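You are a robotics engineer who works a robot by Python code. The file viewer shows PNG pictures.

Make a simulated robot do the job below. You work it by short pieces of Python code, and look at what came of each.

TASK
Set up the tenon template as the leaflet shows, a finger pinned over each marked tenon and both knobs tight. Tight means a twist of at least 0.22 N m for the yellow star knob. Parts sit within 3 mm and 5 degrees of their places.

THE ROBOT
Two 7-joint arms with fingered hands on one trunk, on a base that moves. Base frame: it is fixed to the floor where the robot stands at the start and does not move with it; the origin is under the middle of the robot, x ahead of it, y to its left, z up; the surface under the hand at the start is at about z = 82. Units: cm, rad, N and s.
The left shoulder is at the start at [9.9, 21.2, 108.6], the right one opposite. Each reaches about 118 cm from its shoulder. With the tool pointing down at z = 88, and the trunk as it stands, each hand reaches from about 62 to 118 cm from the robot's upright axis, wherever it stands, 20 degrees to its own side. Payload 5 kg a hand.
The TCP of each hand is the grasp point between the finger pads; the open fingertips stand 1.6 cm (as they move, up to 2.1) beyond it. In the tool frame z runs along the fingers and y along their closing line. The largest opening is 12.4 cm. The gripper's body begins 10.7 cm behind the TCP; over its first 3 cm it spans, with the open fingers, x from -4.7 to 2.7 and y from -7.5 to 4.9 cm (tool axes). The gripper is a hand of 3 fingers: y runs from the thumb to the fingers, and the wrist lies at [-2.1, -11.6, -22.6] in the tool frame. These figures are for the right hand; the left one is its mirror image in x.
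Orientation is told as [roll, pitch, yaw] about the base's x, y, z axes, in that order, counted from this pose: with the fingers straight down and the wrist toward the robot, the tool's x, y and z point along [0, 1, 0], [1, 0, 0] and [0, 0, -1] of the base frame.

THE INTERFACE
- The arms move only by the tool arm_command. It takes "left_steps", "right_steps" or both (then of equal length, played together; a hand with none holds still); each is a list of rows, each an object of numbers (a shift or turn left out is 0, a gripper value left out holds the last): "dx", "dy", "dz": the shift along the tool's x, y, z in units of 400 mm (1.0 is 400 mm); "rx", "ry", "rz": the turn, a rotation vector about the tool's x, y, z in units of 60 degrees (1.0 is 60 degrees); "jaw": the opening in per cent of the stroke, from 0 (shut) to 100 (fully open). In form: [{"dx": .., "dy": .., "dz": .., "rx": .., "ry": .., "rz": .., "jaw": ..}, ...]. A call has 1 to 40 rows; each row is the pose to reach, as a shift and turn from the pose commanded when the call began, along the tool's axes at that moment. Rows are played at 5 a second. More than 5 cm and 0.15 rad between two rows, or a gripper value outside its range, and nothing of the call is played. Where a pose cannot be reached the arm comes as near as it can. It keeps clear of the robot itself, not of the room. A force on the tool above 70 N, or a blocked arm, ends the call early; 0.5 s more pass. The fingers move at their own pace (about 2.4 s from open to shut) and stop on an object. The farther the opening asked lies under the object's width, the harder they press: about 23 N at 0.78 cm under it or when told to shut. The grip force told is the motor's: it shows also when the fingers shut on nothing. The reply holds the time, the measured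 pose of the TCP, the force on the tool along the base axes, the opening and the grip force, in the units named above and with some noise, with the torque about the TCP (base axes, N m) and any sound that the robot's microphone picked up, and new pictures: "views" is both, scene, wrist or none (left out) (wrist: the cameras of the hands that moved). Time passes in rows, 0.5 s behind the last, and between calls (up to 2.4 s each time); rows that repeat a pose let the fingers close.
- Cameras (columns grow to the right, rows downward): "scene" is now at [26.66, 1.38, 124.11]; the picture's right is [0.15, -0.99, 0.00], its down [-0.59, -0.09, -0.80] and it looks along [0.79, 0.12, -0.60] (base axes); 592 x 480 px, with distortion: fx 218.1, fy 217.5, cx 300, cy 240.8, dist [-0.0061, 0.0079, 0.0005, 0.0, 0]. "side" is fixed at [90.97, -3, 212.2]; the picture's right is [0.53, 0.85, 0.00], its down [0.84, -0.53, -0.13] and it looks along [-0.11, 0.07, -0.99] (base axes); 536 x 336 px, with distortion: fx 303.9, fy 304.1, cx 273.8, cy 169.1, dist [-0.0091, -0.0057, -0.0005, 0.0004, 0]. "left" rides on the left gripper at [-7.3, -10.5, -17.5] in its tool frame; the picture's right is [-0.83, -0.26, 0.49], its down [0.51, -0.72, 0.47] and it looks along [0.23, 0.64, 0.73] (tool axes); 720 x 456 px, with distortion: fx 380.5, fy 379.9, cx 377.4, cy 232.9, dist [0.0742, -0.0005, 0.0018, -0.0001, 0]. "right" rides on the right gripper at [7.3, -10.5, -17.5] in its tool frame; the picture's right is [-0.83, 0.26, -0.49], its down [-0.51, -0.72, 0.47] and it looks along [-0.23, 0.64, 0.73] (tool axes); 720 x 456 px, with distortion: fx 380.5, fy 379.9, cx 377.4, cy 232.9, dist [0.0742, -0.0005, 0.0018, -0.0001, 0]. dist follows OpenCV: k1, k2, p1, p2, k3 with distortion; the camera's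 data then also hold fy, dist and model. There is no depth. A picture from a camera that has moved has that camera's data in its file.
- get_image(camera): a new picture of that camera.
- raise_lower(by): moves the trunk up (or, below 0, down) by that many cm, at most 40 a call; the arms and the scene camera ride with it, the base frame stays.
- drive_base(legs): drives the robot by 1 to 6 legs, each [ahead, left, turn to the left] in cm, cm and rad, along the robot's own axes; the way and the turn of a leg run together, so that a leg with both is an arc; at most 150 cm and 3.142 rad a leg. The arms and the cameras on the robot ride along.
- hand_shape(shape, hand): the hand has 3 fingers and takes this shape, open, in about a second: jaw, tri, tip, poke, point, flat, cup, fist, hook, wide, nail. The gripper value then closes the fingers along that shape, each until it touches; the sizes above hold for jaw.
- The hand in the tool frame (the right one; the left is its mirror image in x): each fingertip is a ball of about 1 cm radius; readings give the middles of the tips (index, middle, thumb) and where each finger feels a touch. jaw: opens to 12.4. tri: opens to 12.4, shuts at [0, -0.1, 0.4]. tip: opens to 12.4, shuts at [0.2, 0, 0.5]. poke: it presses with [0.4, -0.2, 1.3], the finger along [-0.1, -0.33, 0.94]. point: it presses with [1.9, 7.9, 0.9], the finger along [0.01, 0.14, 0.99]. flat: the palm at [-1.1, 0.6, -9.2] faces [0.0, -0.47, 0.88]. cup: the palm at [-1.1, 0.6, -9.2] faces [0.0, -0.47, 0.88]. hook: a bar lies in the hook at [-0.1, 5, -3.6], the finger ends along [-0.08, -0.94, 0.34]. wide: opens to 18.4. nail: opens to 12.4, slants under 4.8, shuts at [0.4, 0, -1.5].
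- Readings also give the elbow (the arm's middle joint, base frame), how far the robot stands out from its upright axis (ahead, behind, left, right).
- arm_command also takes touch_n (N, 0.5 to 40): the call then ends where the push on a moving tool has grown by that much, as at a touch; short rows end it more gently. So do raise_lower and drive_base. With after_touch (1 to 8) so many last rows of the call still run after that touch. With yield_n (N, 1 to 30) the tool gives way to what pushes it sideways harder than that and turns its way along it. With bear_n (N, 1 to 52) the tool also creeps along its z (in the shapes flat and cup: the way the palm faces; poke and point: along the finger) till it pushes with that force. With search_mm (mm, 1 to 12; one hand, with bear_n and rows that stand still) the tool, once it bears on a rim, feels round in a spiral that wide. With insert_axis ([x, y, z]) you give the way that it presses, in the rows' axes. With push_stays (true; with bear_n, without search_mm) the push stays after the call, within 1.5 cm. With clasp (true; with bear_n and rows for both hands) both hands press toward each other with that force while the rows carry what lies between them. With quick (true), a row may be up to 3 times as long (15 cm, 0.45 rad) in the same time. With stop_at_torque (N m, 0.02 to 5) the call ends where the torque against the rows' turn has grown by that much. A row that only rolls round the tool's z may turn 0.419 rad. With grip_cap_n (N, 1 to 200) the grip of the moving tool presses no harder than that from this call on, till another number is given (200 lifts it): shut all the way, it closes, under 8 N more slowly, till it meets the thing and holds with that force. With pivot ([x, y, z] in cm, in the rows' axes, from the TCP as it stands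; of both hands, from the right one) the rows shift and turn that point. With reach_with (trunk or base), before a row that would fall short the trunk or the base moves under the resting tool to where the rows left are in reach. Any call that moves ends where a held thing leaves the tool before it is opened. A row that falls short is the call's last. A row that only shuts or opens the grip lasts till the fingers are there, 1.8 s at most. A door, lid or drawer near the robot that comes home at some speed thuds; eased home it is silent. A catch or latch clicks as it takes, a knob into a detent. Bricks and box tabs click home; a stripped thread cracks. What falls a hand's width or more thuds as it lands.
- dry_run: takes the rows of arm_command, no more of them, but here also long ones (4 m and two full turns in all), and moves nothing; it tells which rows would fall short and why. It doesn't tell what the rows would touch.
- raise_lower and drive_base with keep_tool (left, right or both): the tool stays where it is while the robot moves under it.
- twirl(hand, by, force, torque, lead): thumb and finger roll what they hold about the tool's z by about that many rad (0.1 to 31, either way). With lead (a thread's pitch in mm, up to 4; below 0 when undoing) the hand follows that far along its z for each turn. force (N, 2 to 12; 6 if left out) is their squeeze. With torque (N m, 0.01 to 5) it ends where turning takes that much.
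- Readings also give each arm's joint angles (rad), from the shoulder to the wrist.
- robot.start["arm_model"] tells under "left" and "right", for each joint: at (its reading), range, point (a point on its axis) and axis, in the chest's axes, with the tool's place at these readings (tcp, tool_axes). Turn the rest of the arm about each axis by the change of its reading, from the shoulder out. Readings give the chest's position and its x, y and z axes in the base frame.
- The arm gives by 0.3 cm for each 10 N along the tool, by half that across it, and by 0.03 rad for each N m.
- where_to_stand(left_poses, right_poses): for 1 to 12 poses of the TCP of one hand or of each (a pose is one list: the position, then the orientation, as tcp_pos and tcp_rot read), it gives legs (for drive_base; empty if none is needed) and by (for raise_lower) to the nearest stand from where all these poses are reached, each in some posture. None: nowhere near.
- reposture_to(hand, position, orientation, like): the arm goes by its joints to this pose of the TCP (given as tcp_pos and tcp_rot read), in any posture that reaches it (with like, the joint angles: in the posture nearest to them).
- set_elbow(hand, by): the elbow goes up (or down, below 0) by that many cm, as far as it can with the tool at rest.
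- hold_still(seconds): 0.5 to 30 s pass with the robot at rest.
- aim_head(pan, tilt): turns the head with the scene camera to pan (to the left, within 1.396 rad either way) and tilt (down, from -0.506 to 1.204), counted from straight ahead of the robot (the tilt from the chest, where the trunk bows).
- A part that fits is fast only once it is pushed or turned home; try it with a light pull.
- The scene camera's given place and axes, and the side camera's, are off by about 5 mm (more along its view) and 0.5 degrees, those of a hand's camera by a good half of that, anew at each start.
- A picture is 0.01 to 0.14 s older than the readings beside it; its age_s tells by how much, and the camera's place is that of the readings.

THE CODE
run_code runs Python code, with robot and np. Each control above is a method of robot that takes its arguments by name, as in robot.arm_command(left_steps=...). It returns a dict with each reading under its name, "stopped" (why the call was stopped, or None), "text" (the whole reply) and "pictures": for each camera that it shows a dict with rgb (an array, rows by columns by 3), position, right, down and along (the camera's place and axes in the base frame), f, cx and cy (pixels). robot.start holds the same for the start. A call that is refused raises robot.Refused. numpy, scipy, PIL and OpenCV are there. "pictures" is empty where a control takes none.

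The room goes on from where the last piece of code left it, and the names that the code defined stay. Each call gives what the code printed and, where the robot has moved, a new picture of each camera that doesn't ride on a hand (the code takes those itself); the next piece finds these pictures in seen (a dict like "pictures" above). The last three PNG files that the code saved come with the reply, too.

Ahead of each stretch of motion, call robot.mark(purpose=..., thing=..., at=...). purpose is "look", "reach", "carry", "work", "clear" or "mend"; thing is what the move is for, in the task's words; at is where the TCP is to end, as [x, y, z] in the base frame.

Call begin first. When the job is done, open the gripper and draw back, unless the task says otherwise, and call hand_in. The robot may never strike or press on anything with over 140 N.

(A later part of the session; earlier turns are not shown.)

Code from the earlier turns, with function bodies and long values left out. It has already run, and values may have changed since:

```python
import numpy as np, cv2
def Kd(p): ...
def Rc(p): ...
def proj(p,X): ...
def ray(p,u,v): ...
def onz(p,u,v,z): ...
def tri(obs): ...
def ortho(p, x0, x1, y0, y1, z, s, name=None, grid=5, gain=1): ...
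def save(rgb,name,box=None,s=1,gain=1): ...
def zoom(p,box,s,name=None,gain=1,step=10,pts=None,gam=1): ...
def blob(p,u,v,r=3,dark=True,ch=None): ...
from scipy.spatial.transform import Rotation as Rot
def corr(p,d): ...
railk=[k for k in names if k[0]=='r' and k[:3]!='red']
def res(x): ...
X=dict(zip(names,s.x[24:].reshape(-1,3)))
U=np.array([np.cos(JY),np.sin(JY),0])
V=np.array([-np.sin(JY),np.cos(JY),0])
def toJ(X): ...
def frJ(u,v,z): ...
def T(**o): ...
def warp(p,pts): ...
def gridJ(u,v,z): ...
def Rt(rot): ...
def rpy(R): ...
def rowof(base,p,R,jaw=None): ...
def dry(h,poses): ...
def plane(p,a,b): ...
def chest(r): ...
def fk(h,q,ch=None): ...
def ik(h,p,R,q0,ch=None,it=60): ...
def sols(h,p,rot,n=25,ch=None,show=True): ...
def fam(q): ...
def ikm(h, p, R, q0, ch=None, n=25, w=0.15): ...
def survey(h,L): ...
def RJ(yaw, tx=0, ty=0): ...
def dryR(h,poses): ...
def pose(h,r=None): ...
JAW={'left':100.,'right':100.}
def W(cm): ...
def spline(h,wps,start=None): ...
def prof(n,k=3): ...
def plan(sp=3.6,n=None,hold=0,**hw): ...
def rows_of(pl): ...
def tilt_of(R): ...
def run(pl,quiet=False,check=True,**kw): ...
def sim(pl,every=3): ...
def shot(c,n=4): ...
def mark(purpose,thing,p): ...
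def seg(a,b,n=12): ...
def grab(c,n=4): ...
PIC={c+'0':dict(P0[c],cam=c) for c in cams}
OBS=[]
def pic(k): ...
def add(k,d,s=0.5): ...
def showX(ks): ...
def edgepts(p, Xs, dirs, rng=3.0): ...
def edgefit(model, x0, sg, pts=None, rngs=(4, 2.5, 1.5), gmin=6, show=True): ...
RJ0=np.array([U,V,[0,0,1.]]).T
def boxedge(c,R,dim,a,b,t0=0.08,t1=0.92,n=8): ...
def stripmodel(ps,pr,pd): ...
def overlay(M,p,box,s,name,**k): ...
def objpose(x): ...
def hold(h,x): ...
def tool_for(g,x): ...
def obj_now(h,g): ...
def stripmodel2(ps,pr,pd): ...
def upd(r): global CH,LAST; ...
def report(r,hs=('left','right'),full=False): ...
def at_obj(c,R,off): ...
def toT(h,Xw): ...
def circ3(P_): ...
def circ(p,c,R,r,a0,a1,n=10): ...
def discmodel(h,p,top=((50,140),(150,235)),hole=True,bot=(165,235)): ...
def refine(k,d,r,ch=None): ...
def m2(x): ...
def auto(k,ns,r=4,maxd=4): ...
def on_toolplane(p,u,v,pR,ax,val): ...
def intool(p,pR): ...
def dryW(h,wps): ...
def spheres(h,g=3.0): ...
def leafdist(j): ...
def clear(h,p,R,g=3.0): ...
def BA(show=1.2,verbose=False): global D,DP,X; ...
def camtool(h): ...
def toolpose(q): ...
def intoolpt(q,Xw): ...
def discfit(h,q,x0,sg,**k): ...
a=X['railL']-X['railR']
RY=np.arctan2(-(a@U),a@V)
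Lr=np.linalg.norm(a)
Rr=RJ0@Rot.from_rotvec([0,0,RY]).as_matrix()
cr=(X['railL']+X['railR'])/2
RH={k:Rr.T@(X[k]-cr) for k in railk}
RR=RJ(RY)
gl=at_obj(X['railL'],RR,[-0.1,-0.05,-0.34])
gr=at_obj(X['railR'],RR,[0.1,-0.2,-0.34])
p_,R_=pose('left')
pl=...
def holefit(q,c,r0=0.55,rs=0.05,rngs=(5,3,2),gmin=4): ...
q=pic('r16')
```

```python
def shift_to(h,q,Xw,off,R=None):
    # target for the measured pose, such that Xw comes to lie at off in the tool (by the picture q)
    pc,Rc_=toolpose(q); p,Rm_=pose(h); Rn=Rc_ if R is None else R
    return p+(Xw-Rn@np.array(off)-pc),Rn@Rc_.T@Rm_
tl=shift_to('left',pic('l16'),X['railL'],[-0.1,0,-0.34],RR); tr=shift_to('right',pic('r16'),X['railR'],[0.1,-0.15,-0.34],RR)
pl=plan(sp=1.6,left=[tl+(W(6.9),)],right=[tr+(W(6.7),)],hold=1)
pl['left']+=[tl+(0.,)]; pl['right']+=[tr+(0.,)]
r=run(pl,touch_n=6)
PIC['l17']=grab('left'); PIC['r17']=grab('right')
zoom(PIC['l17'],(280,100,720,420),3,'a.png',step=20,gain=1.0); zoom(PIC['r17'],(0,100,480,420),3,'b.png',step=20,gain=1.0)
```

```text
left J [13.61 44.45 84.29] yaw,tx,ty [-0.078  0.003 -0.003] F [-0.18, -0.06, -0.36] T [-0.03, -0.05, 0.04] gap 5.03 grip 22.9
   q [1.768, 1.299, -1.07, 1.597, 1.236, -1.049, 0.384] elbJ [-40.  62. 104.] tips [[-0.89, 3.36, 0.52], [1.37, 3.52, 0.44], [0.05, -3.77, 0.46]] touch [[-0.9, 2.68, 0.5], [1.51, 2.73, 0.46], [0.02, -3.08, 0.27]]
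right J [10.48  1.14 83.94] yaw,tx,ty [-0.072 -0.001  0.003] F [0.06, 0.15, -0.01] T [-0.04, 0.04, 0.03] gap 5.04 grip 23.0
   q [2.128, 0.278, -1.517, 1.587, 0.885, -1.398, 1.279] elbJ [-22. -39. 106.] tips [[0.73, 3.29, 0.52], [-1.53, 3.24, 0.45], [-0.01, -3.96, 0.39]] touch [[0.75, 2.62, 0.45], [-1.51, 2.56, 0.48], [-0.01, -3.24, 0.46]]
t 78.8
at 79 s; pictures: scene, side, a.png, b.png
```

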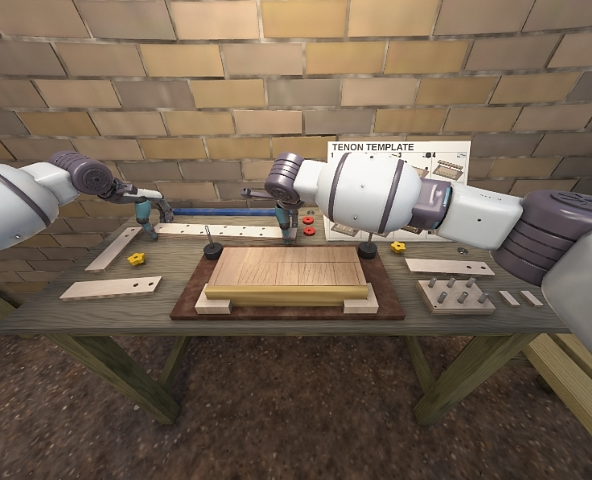

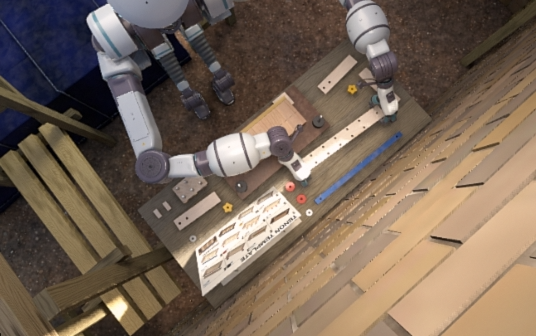

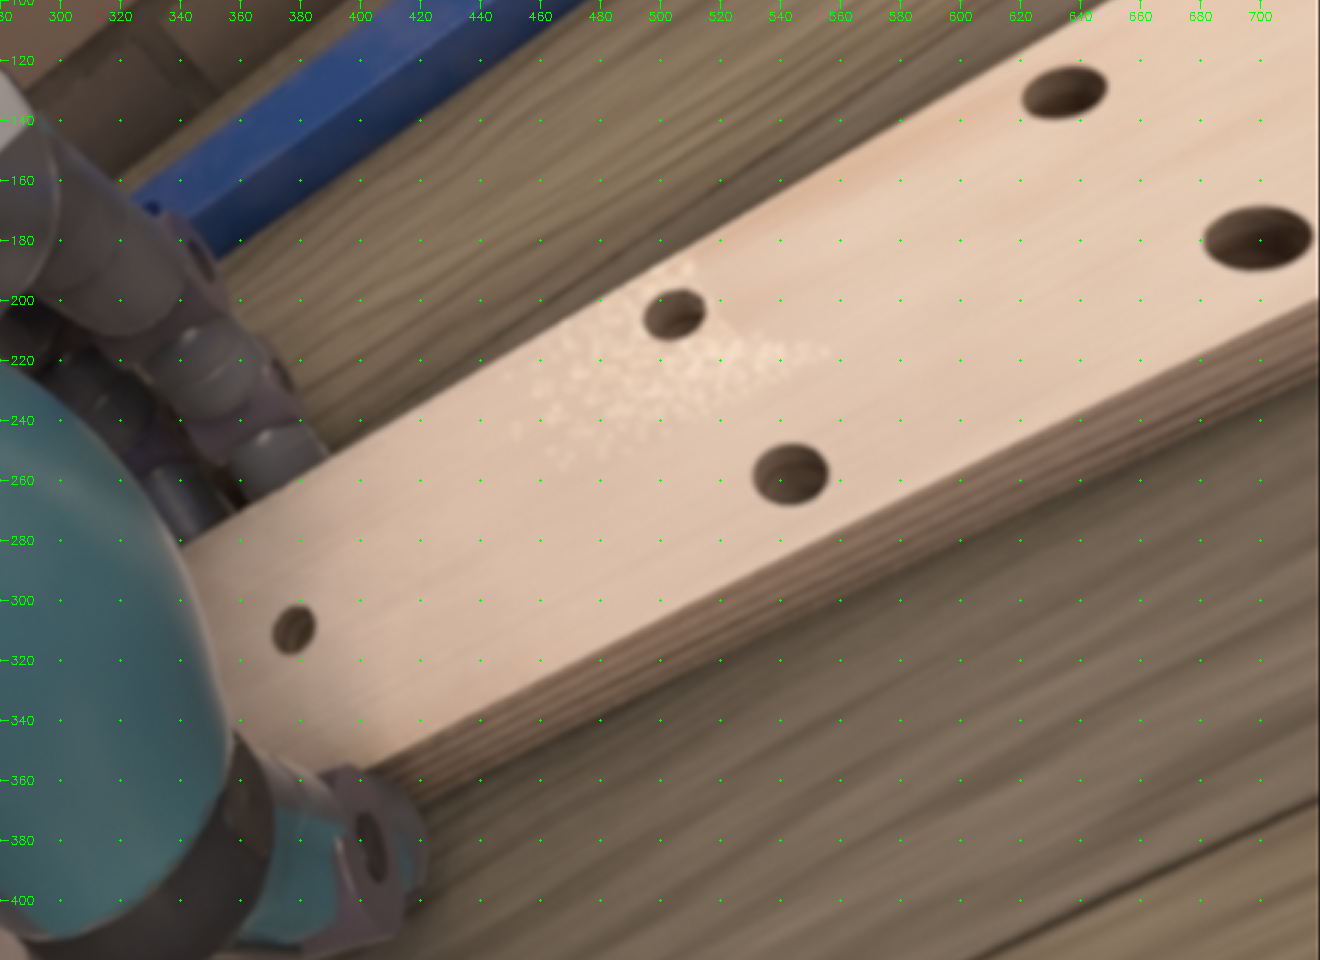

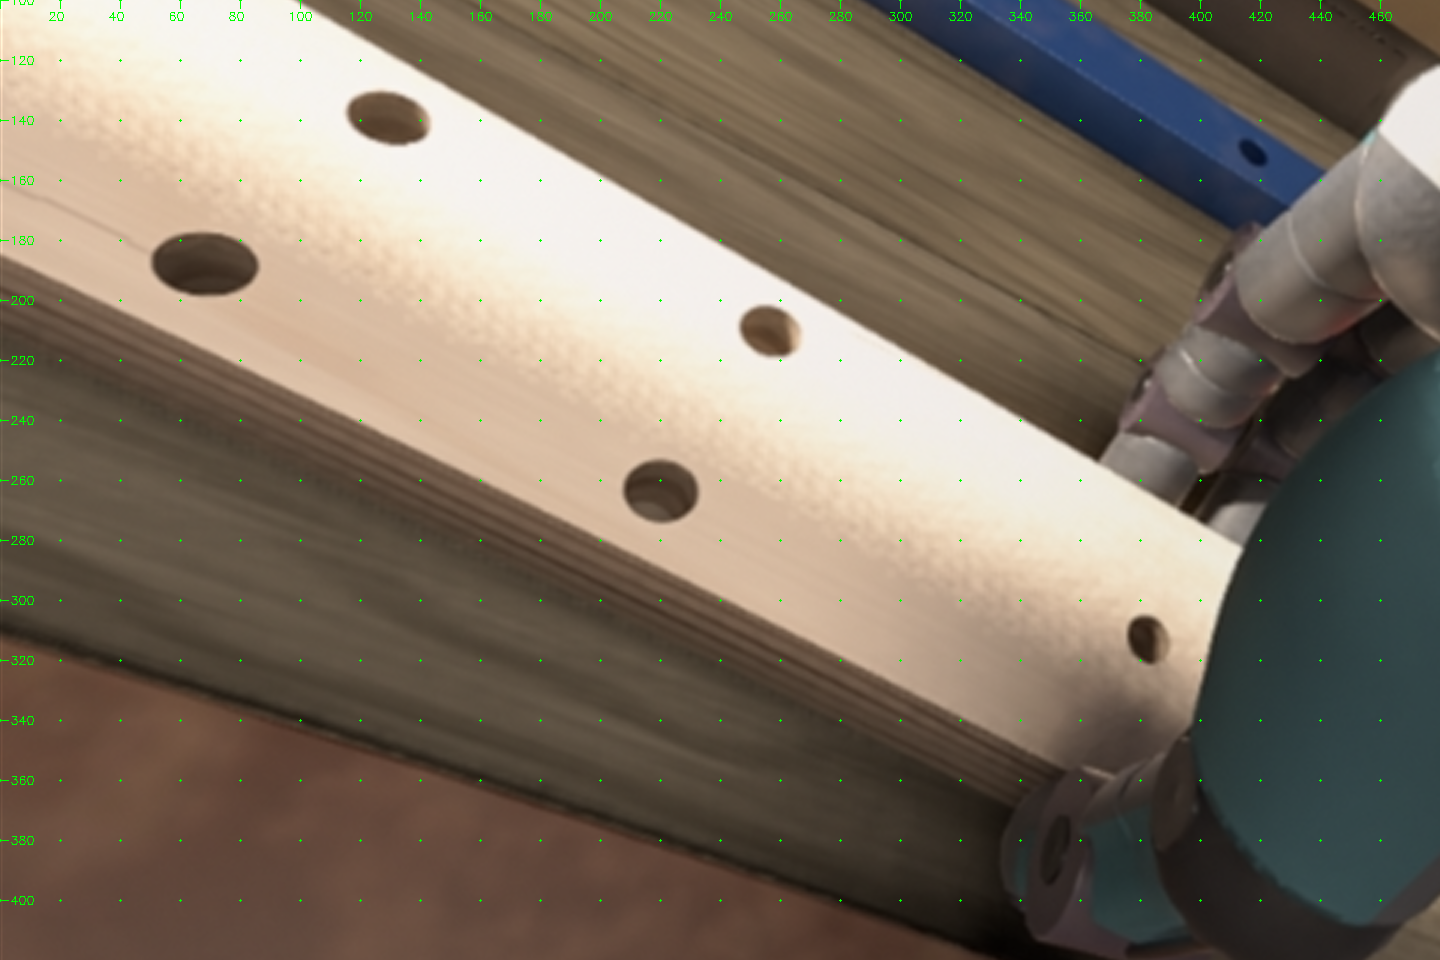

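```python
def plan2(o0,wps,sp=3.0,n=None,hold=1,hs=('left','right')):
    JAW['obj']=0.
    at,L=spline('obj',wps,start=o0)
    if n is None:
        n=1
        while np.diff(np.r_[0,prof(n)]).max()*L>sp: n+=1
    out={}
    for h in hs:
        p,R=pose(h); d=o0[1].T@(p-o0[0]); Rr_=o0[1].T@R; ps=[]
        for s in prof(n):
            c,Ro,_=at(s); ps.append((c+Ro@d,Ro@Rr_,JAW[h]))
        out[h]=ps+[ps[-1]]*hold
    return out
def platefit(q,c0,R0,feats,rngs=(6,4,2.5),sg=(.4,.4,.3,.02,.02,.02),extra=None):
    # pose of a plate from its holes (name, place on the plate, radius)
    def ps(x): return c0+x[:3],Rot.from_rotvec(x[3:6]).as_matrix()@R0
    def m(x):
        c,R=ps(x); o=[circ(q,c+R@np.array(f),R,r_,0,2*np.pi*11/12,12) for f,r_ in feats]
        if extra: o+=extra(c,R)
        return o
    x=edgefit(m,np.zeros(6),sg,rngs=rngs,show=False,gmin=4); return ps(x)+(m(x),)
FEL=[([0,21.46,0],.435),([1.8,12.96,0],.51),([-1.8,12.96,0],.51),([1.8,6.48,0],.51),([-1.8,6.48,0],.51)]
FER=[([f[0],-f[1],0],r_) for f,r_ in FEL]
cr=(X['railL']+X['railR'])/2
for k,FE in[('l17',FEL),('r17',FER)]:
    c,R,M=platefit(pic(k),cr,Rr,FE); print(k,toJ(c),Rot.from_matrix(RJ0.T@R).as_rotvec(),'hole in tool',intoolpt(pic(k),c+R@np.array(FE[0][0])))
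cs=(X['studLt']+X['studRt'])/2; a=X['studLt']-X['studRt']; SY=np.arctan2(-(a@U),a@V); Rs=RJ0@Rot.from_rotvec([0,0,SY]).as_matrix()
pl=plan2((cr,Rr),[(cr+[0,0,4],Rr),(frJ(7,15,98),RJ0@Rot.from_rotvec([0,0,RY*.6]).as_matrix()),(cs+[0,0,7.0],Rs)],sp=2.8,hold=2)
print(len(pl['left']))
mark('carry','rail',X['studLt']+[0,0,-5])
r=run(pl)
PIC['l18']=grab('left'); PIC['r18']=grab('right'); PIC['s18']=grab('scene')
zoom(PIC['l18'],(280,0,720,456),2.4,'a.png',step=20,gain=1.0); zoom(PIC['r18'],(0,0,480,456),2.4,'b.png',step=20,gain=1.0)
```

```text
l17 [12.049 22.591 84.414] [-0.003  0.004 -0.075] hole in tool [-0.153  0.021 -0.201]
r17 [11.933 22.605 84.465] [ 0.002 -0.    -0.072] hole in tool [ 0.025 -0.174 -0.409]
18
left J [ 0.47 21.92 99.96] yaw,tx,ty [-0.002  0.003  0.002] F [0.18, -1.63, -2.26] T [-0.02, -0.05, 0.04] gap 4.96 grip 23.2
   q [2.007, 1.173, -1.009, 2.101, 1.147, -1.593, 0.962] elbJ [-33.  58. 107.] tips [[-0.89, 3.36, 0.52], [1.37, 3.52, 0.44], [0.05, -3.77, 0.46]] touch [[-0.93, 2.74, 0.48], [1.48, 2.77, 0.5], [0.01, -3.16, 0.39]]
right J [  0.56 -21.38  99.99] yaw,tx,ty [ 0.003 -0.004  0.004] F [-0.47, 1.37, -2.17] T [-0.01, 0.06, 0.01] gap 4.89 grip 23.1
   q [2.267, 0.78, -1.344, 1.95, 1.164, -1.459, 1.011] elbJ [-36. -59. 112.] tips [[0.79, 3.13, 0.46], [-1.55, 3.37, 0.46], [-0.01, -3.96, 0.39]] touch [[0.77, 2.62, 0.42], [-1.53, 2.56, 0.5], [0.0, -3.17, 0.4]]
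t 82.8
at 83 s; pictures: scene, side, a.png, b.png
```

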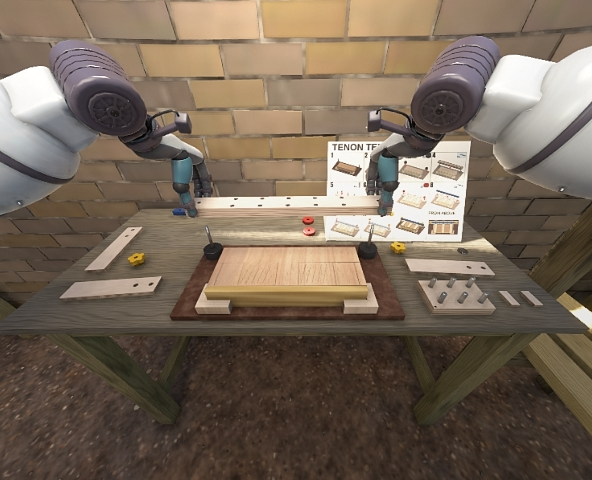

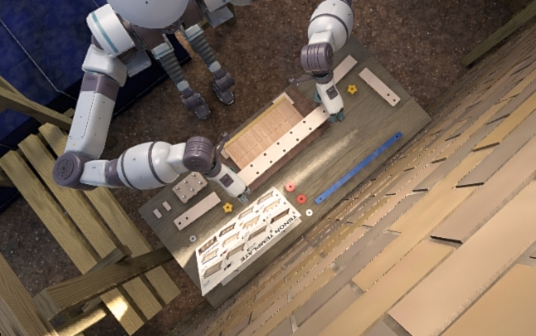

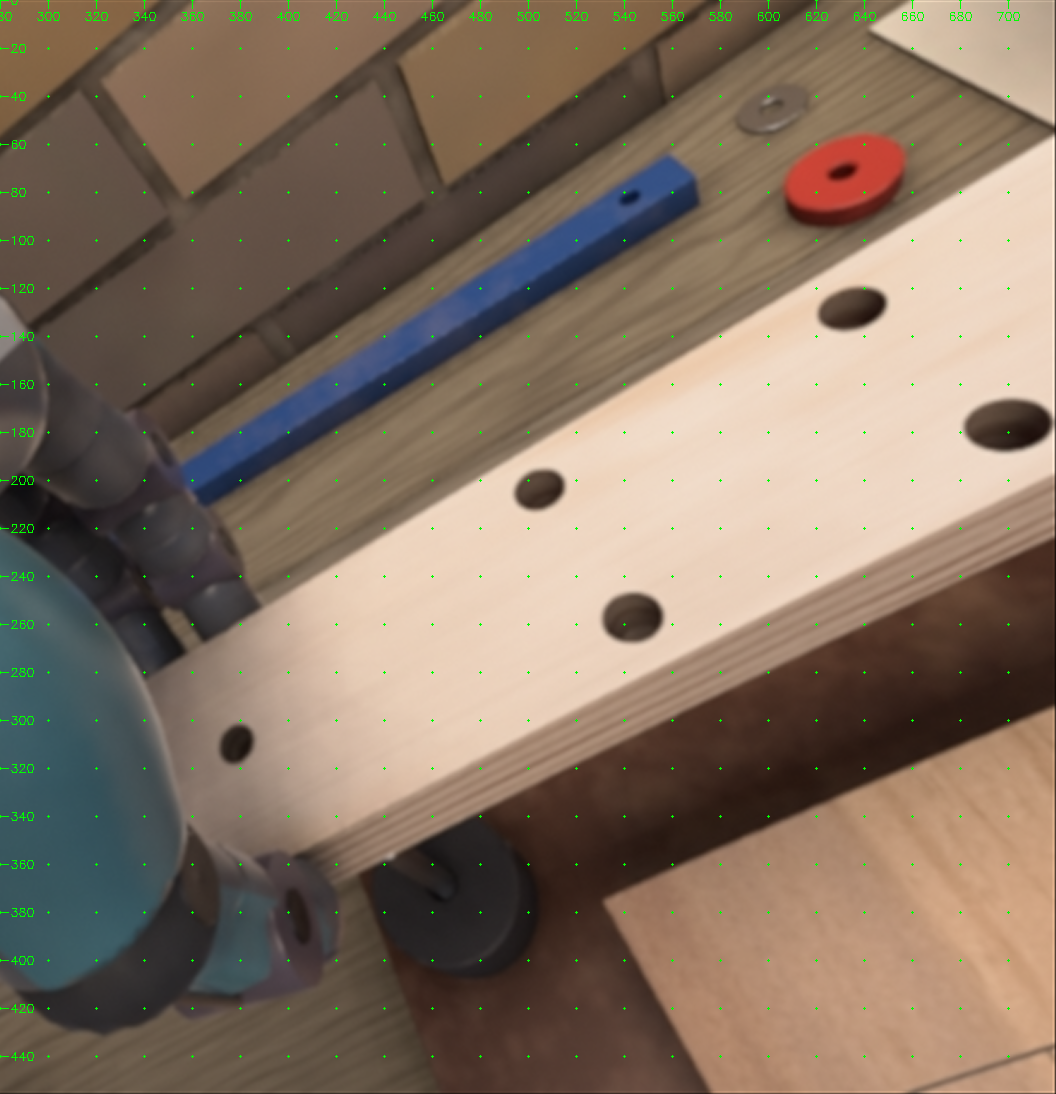

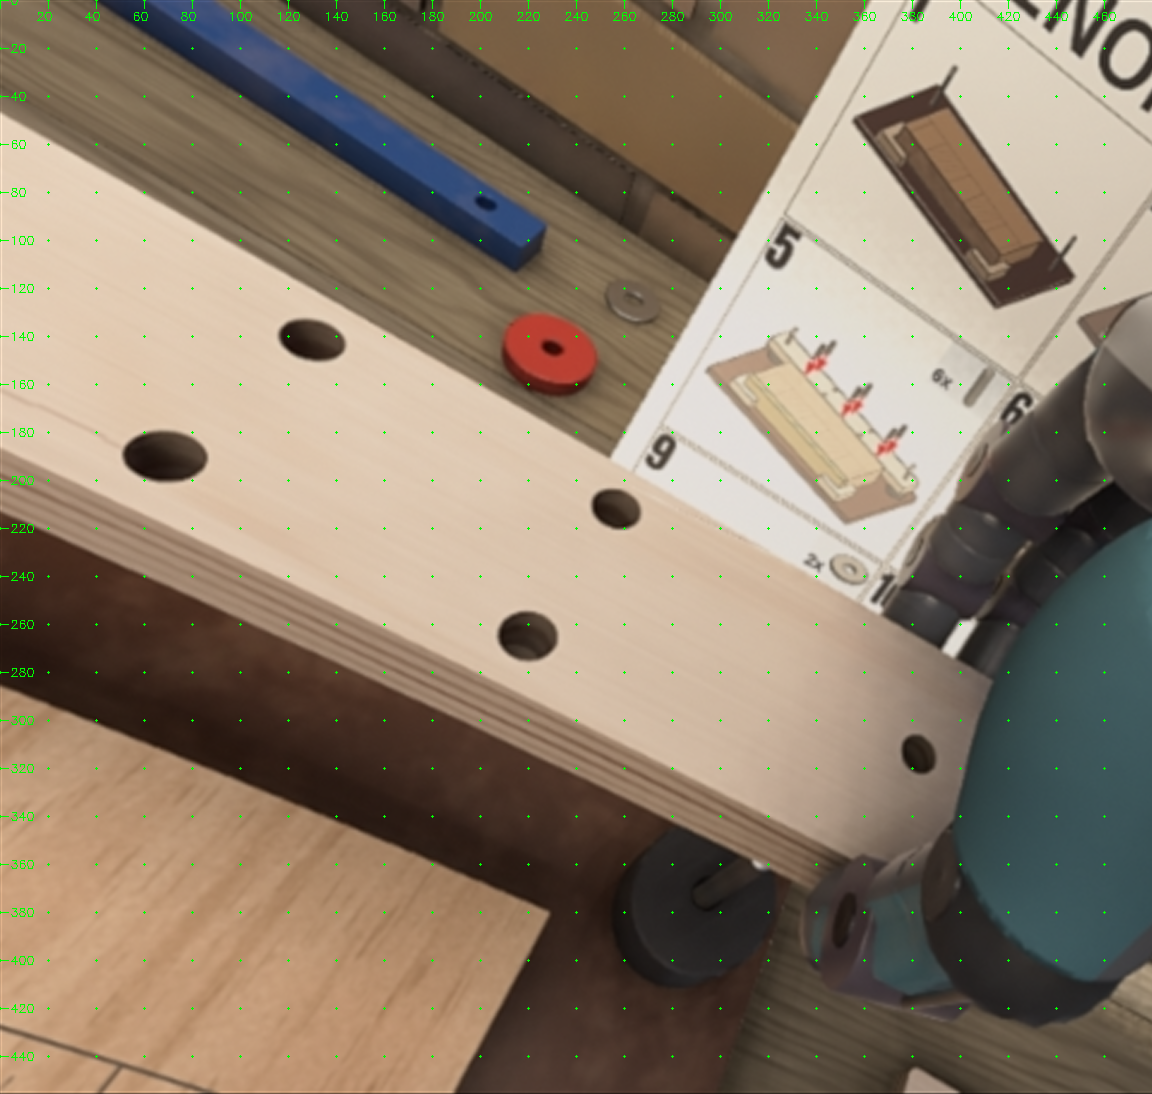

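```python
def cornerfit(q,c,d1,d2,L1=4,L2=4,rngs=(5,3,2)):
    def m(x):
        cc=np.array([x[0],x[1],c[2]]); o=[]
        for d,L,a in((d1,L1,x[2]),(d2,L2,x[3])):
            d=Rot.from_rotvec([0,0,a]).as_matrix()@d
            o.append((q,cc+np.linspace(.3,L,8)[:,None]*d,np.tile(d,(8,1))))
        return o
    x=edgefit(m,[c[0],c[1],0,0],[.5,.5,.01,.01],rngs=rngs,show=False); return tuple(proj(q,np.array([x[0],x[1],c[2]])))
def std_obs(k,ns):
    q=pic(k); o={}
    for n_ in ns:
        if n_=='wpFL': o[n_]=cornerfit(q,X[n_],-U,-V)
        elif n_=='wpFR': o[n_]=cornerfit(q,X[n_],-U,V)
        else: o.update(auto(k,[n_],r=6))
    print(k,{n_:np.round(np.array(uv)-proj(q,X[n_]),1).tolist() for n_,uv in o.items()})
    return o
add('l18',std_obs('l18',['wpFL','redF','blueR']),0.35); add('r18',std_obs('r18',['wpFR','redF','blueR']),0.35)
add('l18',{'washF':(602,45)},.6); add('r18',{'washF':(263.8,125.3)},.6)
for k,n_ in[('l14','wpFL'),('left1','wpFL'),('r3','wpFL'),('r9','wpFR'),('l9','wpFR')]:
    if k!='l9':
        OBS[:]=[o for o in OBS if (o[0],o[1])!=(k,n_)]; add(k,std_obs(k,[n_]),0.35)
BA()
showX(['studLt','studRt','wpFL','wpFR'])
for k,FE,s,rng in[('l18',FEL,'studLt',(150,330)),('r18',FER,'studRt',(30,210))]:
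    q=pic(k); c,R,M=platefit(q,cs+[0,0,6.8],Rs,FE); hb=c+R@(np.array(FE[0][0])-[0,0,2.42])
    print(k,toJ(c),Rot.from_matrix(RJ0.T@R).as_rotvec(),'hole bottom',toJ(hb),'stud',toJ(X[s]),'in tool',intoolpt(q,c+R@np.array(FE[0][0])))
    m=lambda x:[circ(q,frJ(x[0],x[1],86.38),RJ0,2.478,*np.radians((150,300) if k[0]=='l' else (60,215)),14)]
    x=edgefit(m,toJ(X[s])[:2],[.3,.3],gmin=1.5); print('spacer',x)
    zoom(q,np.r_[proj(q,frJ(x[0],x[1],86.4))-50,proj(q,frJ(x[0],x[1],86.4))+50],8,k[0]+'.png',gain=2,pts=np.vstack([proj(q,m(x)[0][1]),proj(q,np.array([frJ(*toJ(X[s])[:2],z) for z in(86.38,88,90,91.5)]))]),step=0)
```

```text
l18 {'wpFL': [-1.5, 0.4], 'redF': [-0.3, 0.7], 'blueR': [-0.3, 0.7]}
r18 {'wpFR': [1.8, 0.4], 'redF': [0.9, 0.1], 'blueR': [0.7, -0.1]}
l14 {'wpFL': [-0.4, -0.5]}
left1 {'wpFL': [-0.9, 0.3]}
r3 {'wpFL': [0.0, -0.2]}
r9 {'wpFR': [0.5, -0.0]}
scene [ 0.425 -0.172  0.253] [-1.3 -4.2  9.8]
side [ 0.265  0.021 -0.479] [-0.4 -1.2 -2.5]
left [-0.142  0.083  0.385] [-2.6 -3.7  1.9]
right [ 0.094  0.095 -0.052] [3.2 1.2 3.7]
right0 rms 0.30 [-0.03 -0.03  0.01] [ 0.3 -0.4  0.4] [('stripNb', [-1.0, 0.7])]
studLt [ 0.28 21.67 93.52]
studRt [  0.41 -21.26  93.52]
wpFL [-2.73 17.18 88.84]
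wpFR [ -2.69 -16.78  88.86]
l18 [  0.446   0.205 100.358] [-0.01   0.001 -0.   ] hole bottom [ 0.446 21.641 97.728] stud [ 0.28  21.67  93.519] in tool [-0.176  0.031 -0.18 ]
res [('le', -0.0)]
spacer [ 0.202 21.726]
r18 [  0.376   0.105 100.406] [-0.003 -0.002  0.002] hole bottom [  0.413 -21.362  98.049] stud [  0.415 -21.262  93.517] in tool [ 0.023 -0.226 -0.4  ]
res [('ri', -0.01)]
spacer [  0.319 -21.284]
at 83 s; pictures: l.png, r.png
```

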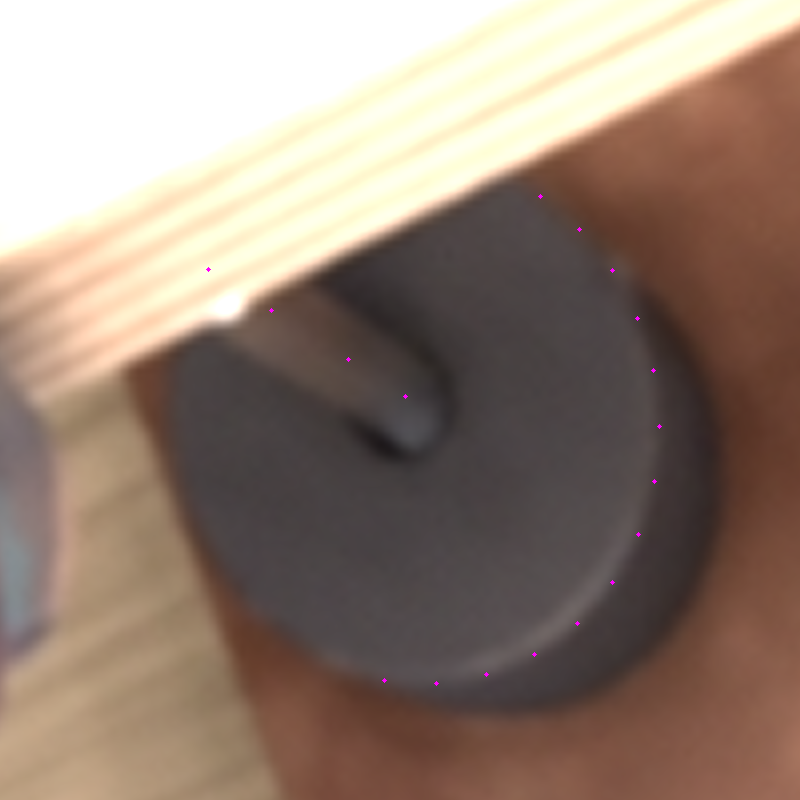

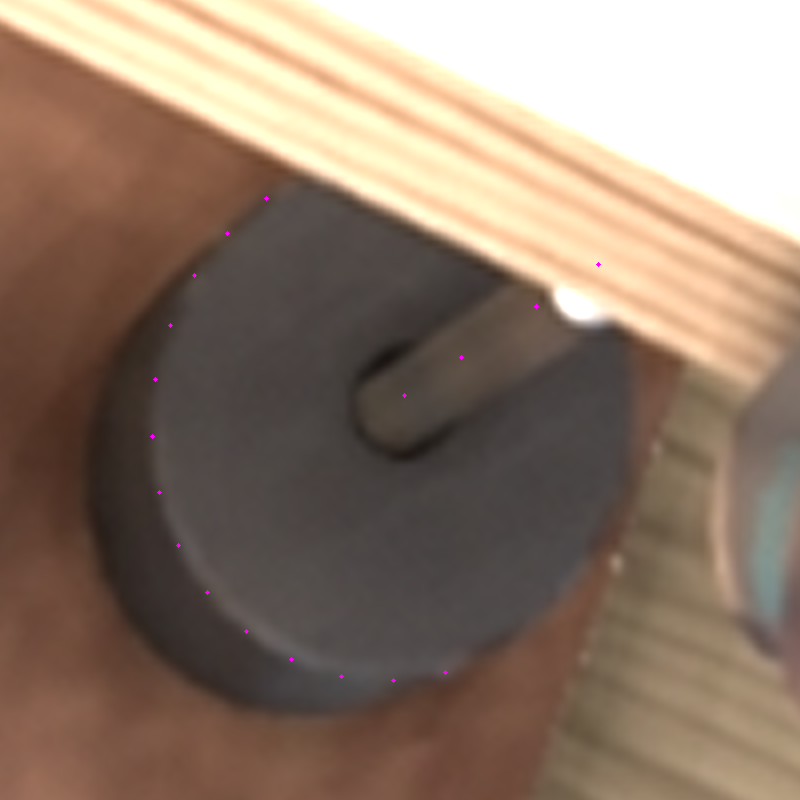

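```python
def rel(h,du,dv,dz,R=None,j=None):
    p,R0=pose(h); return (p+du*U+dv*V+[0,0,dz],R0 if R is None else R,j)
pl=plan(n=6,left=[rel('left',-.20,.06,-3.75)],right=[rel('right',-.03,.08,-4.05)],hold=2)
r=run(pl)
def railcheck(kl,kr,zc,FEs=(FEL,FER),th=2.42):
    PIC[kl]=grab('left'); PIC[kr]=grab('right')
    add(kl,std_obs(kl,['wpFL','redF','blueR']),0.35); add(kr,std_obs(kr,['wpFR','redF','blueR']),0.35)
    BA(show=2); out=[]
    for k,FE,s in[(kl,FEs[0],'studLt'),(kr,FEs[1],'studRt')]:
        q=pic(k); c,R,M=platefit(q,np.r_[cs[:2],zc],Rs,FE); hb=c+R@(np.array(FE[0][0])-[0,0,th])
        print(k,toJ(c),Rot.from_matrix(RJ0.T@R).as_rotvec(),'hole bottom',toJ(hb),'stud',toJ(X[s]),'need',(toJ(X[s])-toJ(hb))[:2]); out.append(toJ(X[s])-toJ(hb))
    return out
need=railcheck('l19','r19',96.4)
zoom(PIC['l19'],(280,0,720,456),2.0,'a.png',step=0); zoom(PIC['r19'],(0,0,480,456),2.0,'b.png',step=0)
```

```text
left J [ 0.08 21.95 96.51] yaw,tx,ty [0.002 0.002 0.004] F [0.23, -1.11, -1.8] T [-0.01, -0.03, -0.1] gap 4.97 grip 22.7
   q [1.944, 1.196, -1.023, 2.131, 1.101, -1.541, 0.988] elbJ [-35.  59. 105.] tips [[-0.89, 3.36, 0.52], [1.59, 3.48, 0.46], [0.05, -3.77, 0.46]] touch [[-0.95, 2.78, 0.42], [1.63, 2.68, 0.51], [-0.03, -3.08, 0.34]]
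right J [  0.58 -21.33  96.07] yaw,tx,ty [ 0.003 -0.004  0.004] F [-0.36, 0.93, -2.07] T [-0.04, 0.03, 0.09] gap 4.89 grip 22.4
   q [2.21, 0.791, -1.36, 1.974, 1.105, -1.426, 1.031] elbJ [-36. -59. 109.] tips [[0.79, 3.13, 0.46], [-1.55, 3.37, 0.46], [-0.01, -3.96, 0.39]] touch [[0.81, 2.67, 0.48], [-1.55, 2.6, 0.47], [-0.02, -3.16, 0.39]]
t 84.5
l19 {'wpFL': [1.3, 2.1], 'redF': [1.2, 0.8], 'blueR': [0.8, 0.8]}
r19 {'wpFR': [-0.3, 2.1], 'redF': [-0.7, 1.8], 'blueR': [-1.0, 1.8]}
scene [ 0.427 -0.171  0.25 ] [-1.5 -4.1  9.8]
side [ 0.246  0.029 -0.473] [-0.3 -1.2 -2.4]
left [-0.137  0.072  0.393] [-2.8 -3.7  2.1]
right [ 0.096  0.09  -0.053] [3.1 1.2 4.1]
l19 [ 0.25   0.267 96.614] [-0.     0.     0.005] hole bottom [ 0.133 21.726 94.187] stud [ 0.269 21.666 93.513] need [ 0.136 -0.06 ]
r19 [ 0.221  0.193 96.567] [ 0.005 -0.003  0.007] hole bottom [  0.385 -21.255  94.047] stud [  0.408 -21.269  93.511] need [ 0.024 -0.014]
at 85 s; pictures: scene, side, a.png, b.png
```

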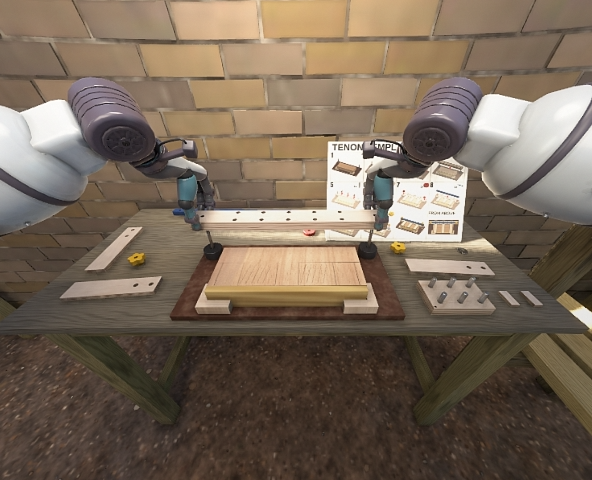

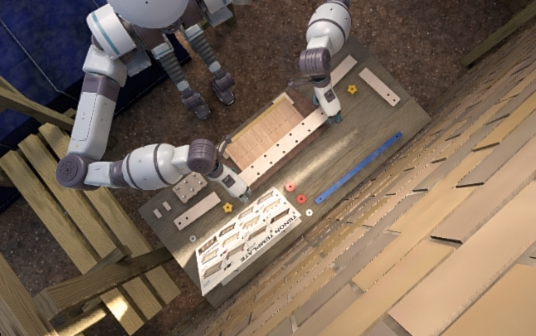

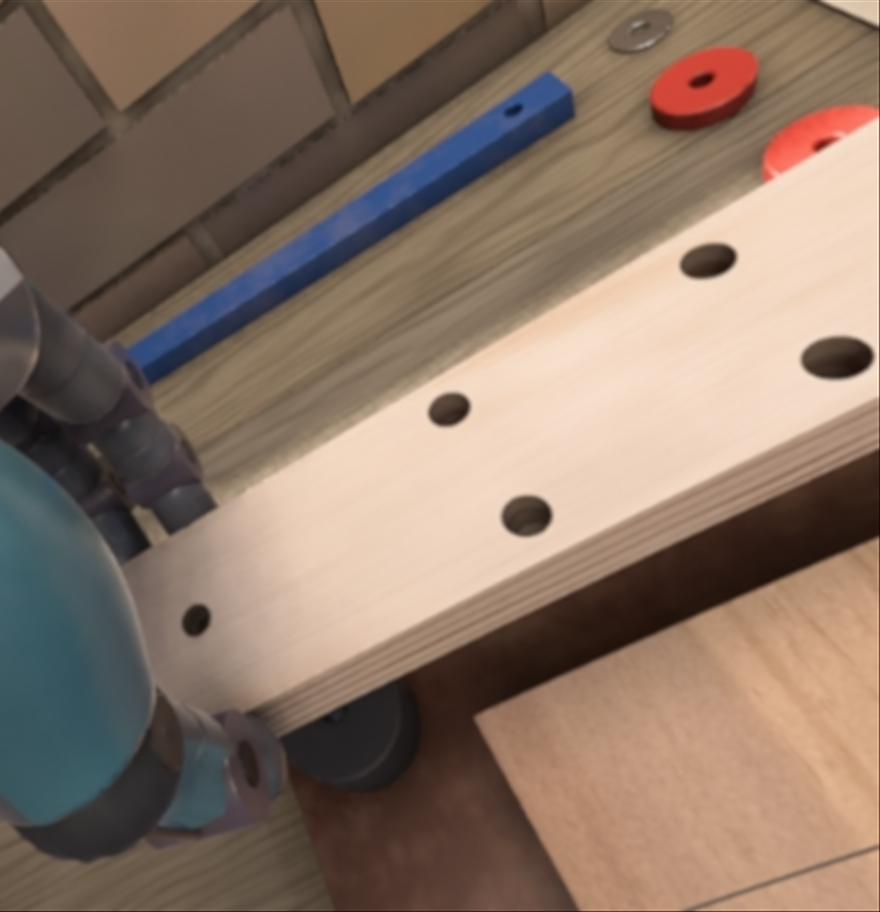

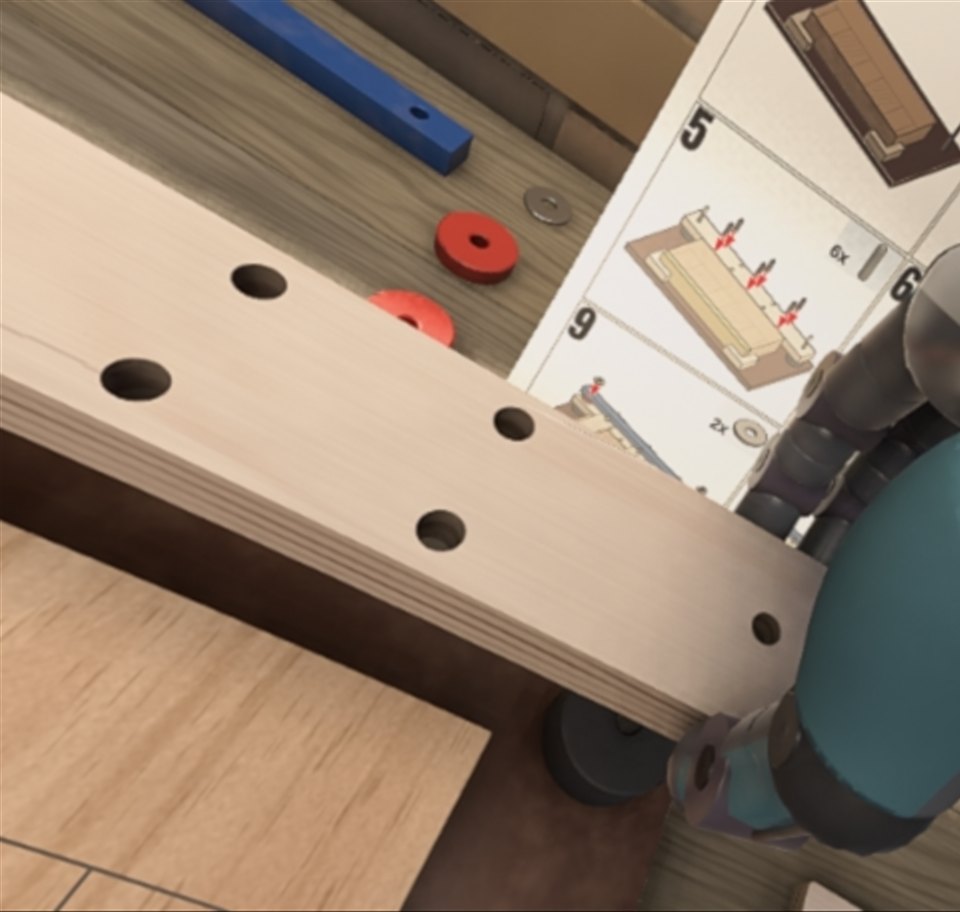

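```python
pl=plan(n=7,left=[rel('left',.11,-.035,-.3),rel('left',.11,-.035,-2.6)],right=[rel('right',.01,-.025,-.25),rel('right',.01,-.025,-2.45)],hold=2)
r=run(pl,touch_n=6)
```

```text
left J [ 0.28 21.83 93.71] yaw,tx,ty [0.002 0.004 0.004] F [-0.22, 0.73, -2.33] T [-0.04, -0.01, -0.08] gap 4.97 grip 23.4
   q [1.909, 1.204, -1.051, 2.14, 1.065, -1.497, 1.005] elbJ [-35.  59. 105.] tips [[-0.89, 3.36, 0.52], [1.59, 3.48, 0.46], [0.05, -3.77, 0.46]] touch [[-0.96, 2.69, 0.47], [1.68, 2.68, 0.56], [0.04, -3.05, 0.29]]
right J [  0.56 -21.38  93.74] yaw,tx,ty [ 0.003 -0.004  0.004] F [-0.72, -0.39, -1.79] T [0.0, 0.05, 0.05] gap 4.89 grip 23.0
   q [2.183, 0.798, -1.382, 1.983, 1.072, -1.398, 1.045] elbJ [-36. -60. 108.] tips [[0.79, 3.13, 0.46], [-1.55, 3.37, 0.46], [-0.01, -3.96, 0.39]] touch [[0.78, 2.57, 0.59], [-1.64, 2.62, 0.53], [-0.03, -3.16, 0.45]]
t 86.6
at 87 s; pictures: scene, side
```

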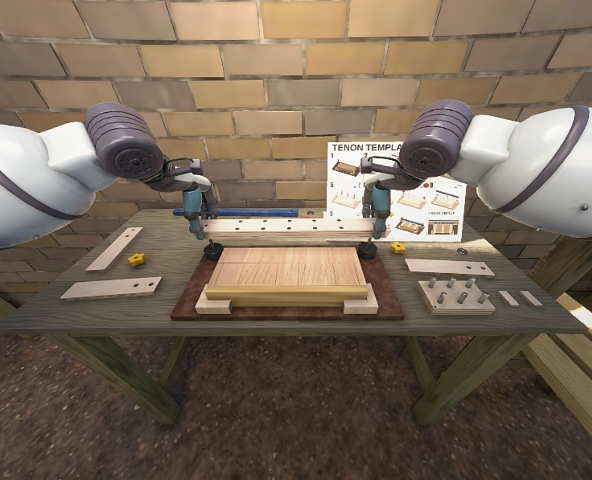

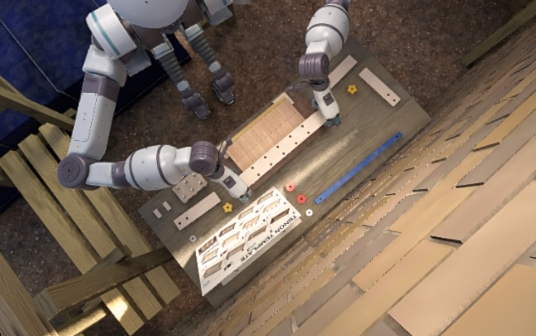

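```python
pl=plan(sp=1.0,left=[rel('left',0,0,-5.25)],right=[rel('right',-.02,0,-5.35)],hold=2)
r=run(pl,touch_n=9)
PIC['l20']=grab('left'); PIC['r20']=grab('right')
zoom(PIC['l20'],(280,0,720,456),2.0,'a.png',step=0); zoom(PIC['r20'],(0,0,480,456),2.0,'b.png',step=0)
```

```text
STOPPED: stopped in row 3 (left hand): the force on the tool changed by as much as was asked; the commanded pose now lies on the row's line, as far along as the tool got
left J [ 0.3  21.84 93.56] yaw,tx,ty [0.004 0.002 0.004] F [0.1, 0.0, 0.9] T [0.02, -0.03, 0.0] gap 5.01 grip 23.1
   q [1.904, 1.203, -1.047, 2.14, 1.059, -1.499, 1.007] elbJ [-35.  60. 105.] tips [[-0.89, 3.36, 0.52], [1.58, 3.44, 0.49], [0.09, -3.77, 0.37]] touch [[-0.91, 2.81, 0.51], [1.45, 2.82, 0.52], [-0.03, -2.99, 0.22]]
right J [  0.54 -21.49  93.38] yaw,tx,ty [ 0.001 -0.004  0.004] F [-0.3, 1.0, -0.5] T [0.0, 0.04, 0.01] gap 4.89 grip 22.9
   q [2.175, 0.798, -1.381, 1.983, 1.066, -1.398, 1.047] elbJ [-36. -59. 108.] tips [[0.79, 3.13, 0.46], [-1.63, 3.28, 0.44], [-0.01, -3.96, 0.39]] touch [[0.82, 2.52, 0.47], [-1.66, 2.4, 0.4], [0.0, -3.37, 0.46]]
t 87.9
at 88 s; pictures: scene, side, a.png, b.png
```

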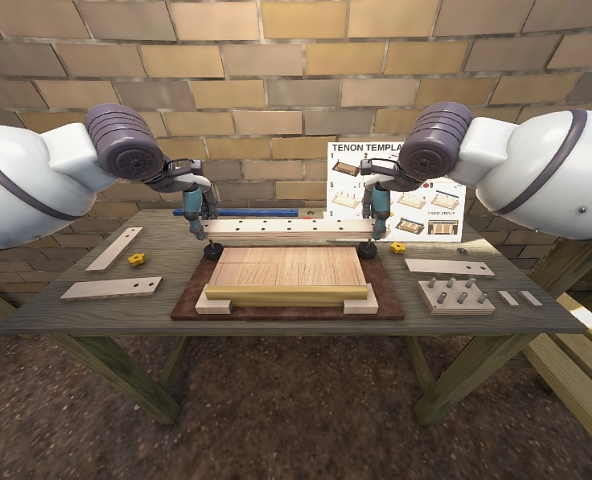

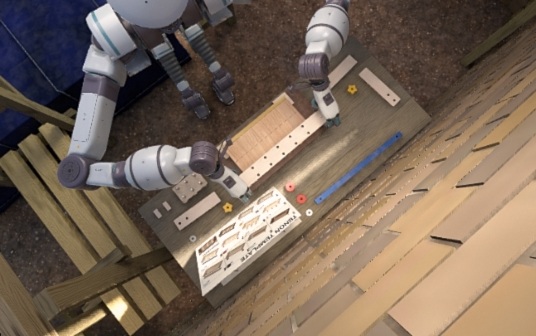

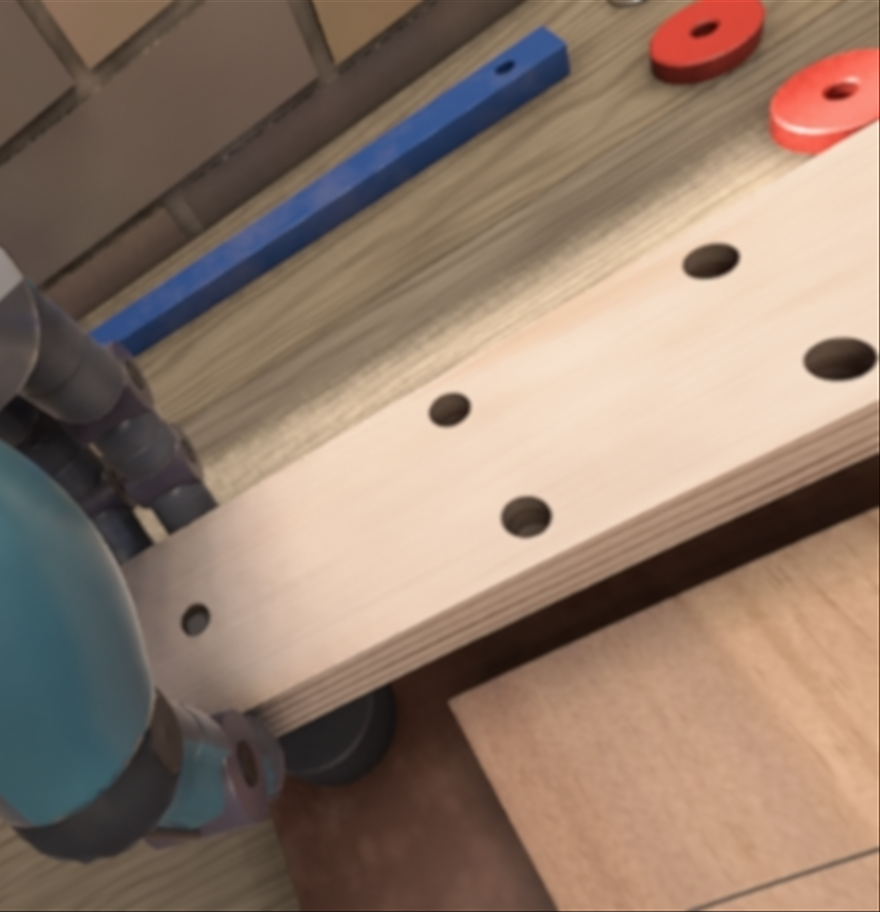

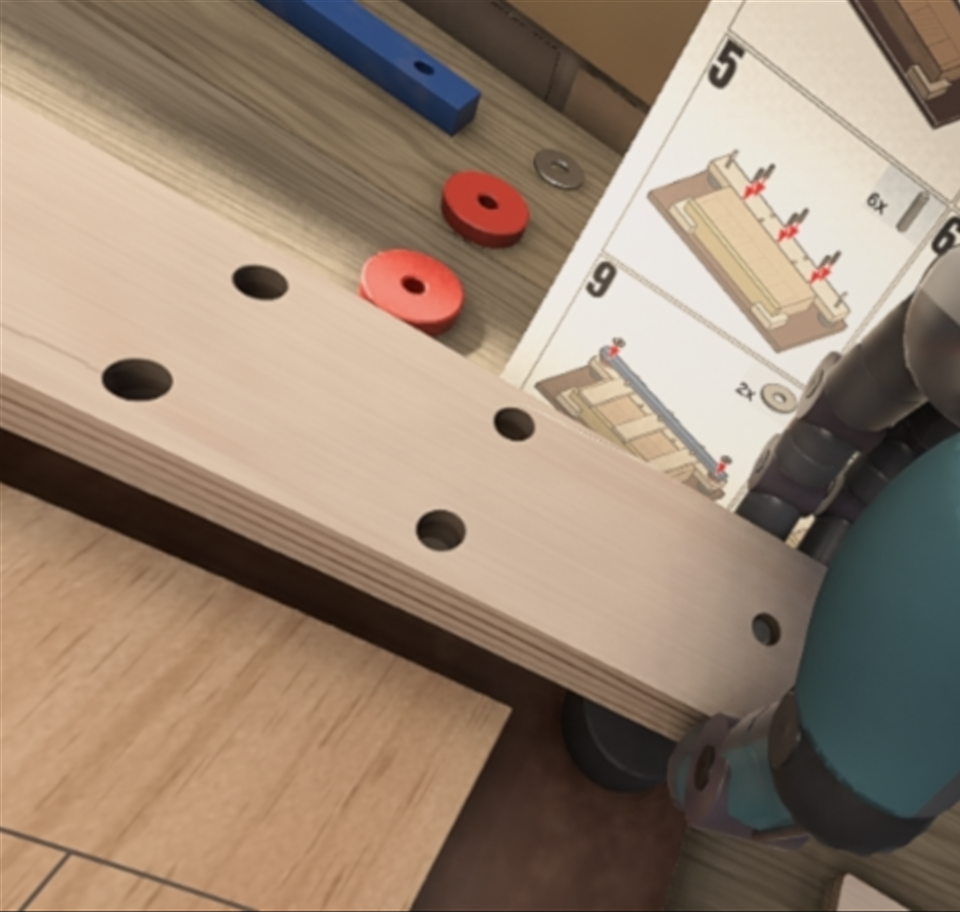

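```python
zoom(PIC['l20'],(360,292,396,328),22,'a.png',step=4,gain=1.8); zoom(PIC['r20'],(365,296,401,332),22,'b.png',step=4,gain=1.8)
add('l20',std_obs('l20',['wpFL','redF','redN','blueR']),0.35); add('r20',std_obs('r20',['wpFR','redF','redN','blueR']),0.35); BA(show=2)
for k,FE,s in[('l20',FEL,'studLt'),('r20',FER,'studRt')]:
    q=pic(k); c,R,M=platefit(q,np.r_[cs[:2],93.8],Rs,FE); hb=c+R@(np.array(FE[0][0])-[0,0,2.42])
    print(k,toJ(c),Rot.from_matrix(RJ0.T@R).as_rotvec(),'hole bottom',toJ(hb),'need',(toJ(X[s])-toJ(hb))[:2],'stud px',proj(q,X[s]),'hole axis px',proj(q,np.r_[(c+R@np.array(FE[0][0]))[:2],X[s][2]]))
q=pic('r9'); n_=np.cross(ray(q,184,92),U)
for z in (91.2,91.4,91.6): print(z,proj(q,np.r_[X['studRt'][:2]-0.4*U[:2],z]))
```

```text
l20 {'wpFL': [-0.8, -1.6], 'redF': [-1.2, -0.9], 'redN': [-2.9, -0.1], 'blueR': [-0.8, -0.7]}
r20 {'wpFR': [-0.7, 1.8], 'redF': [-0.7, 1.3], 'redN': [-0.4, 2.0], 'blueR': [-0.6, 1.3]}
scene [ 0.42  -0.171  0.254] [-1.8 -4.   9.9]
side [ 0.242  0.039 -0.455] [-0.2 -1.2 -2.3]
left [-0.137  0.07   0.392] [-3.4 -3.1  2.4]
right [ 0.093  0.075 -0.046] [2.6 1.2 4.3]
l20 [ 0.346  0.15  93.871] [-0.005  0.003  0.001] hole bottom [ 0.317 21.598 91.35 ] need [-0.053  0.063] stud px [379.451 312.694] hole axis px [379.949 311.318]
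r20 [ 0.327  0.079 93.903] [0.003 0.001 0.001] hole bottom [  0.353 -21.374  91.424] need [0.048 0.102] stud px [378.458 314.91 ] hole axis px [379.881 316.512]
91.2 [182.01   92.243]
91.4 [182.253  90.644]
91.6 [182.499  89.03 ]
at 88 s; pictures: a.png, b.png
```

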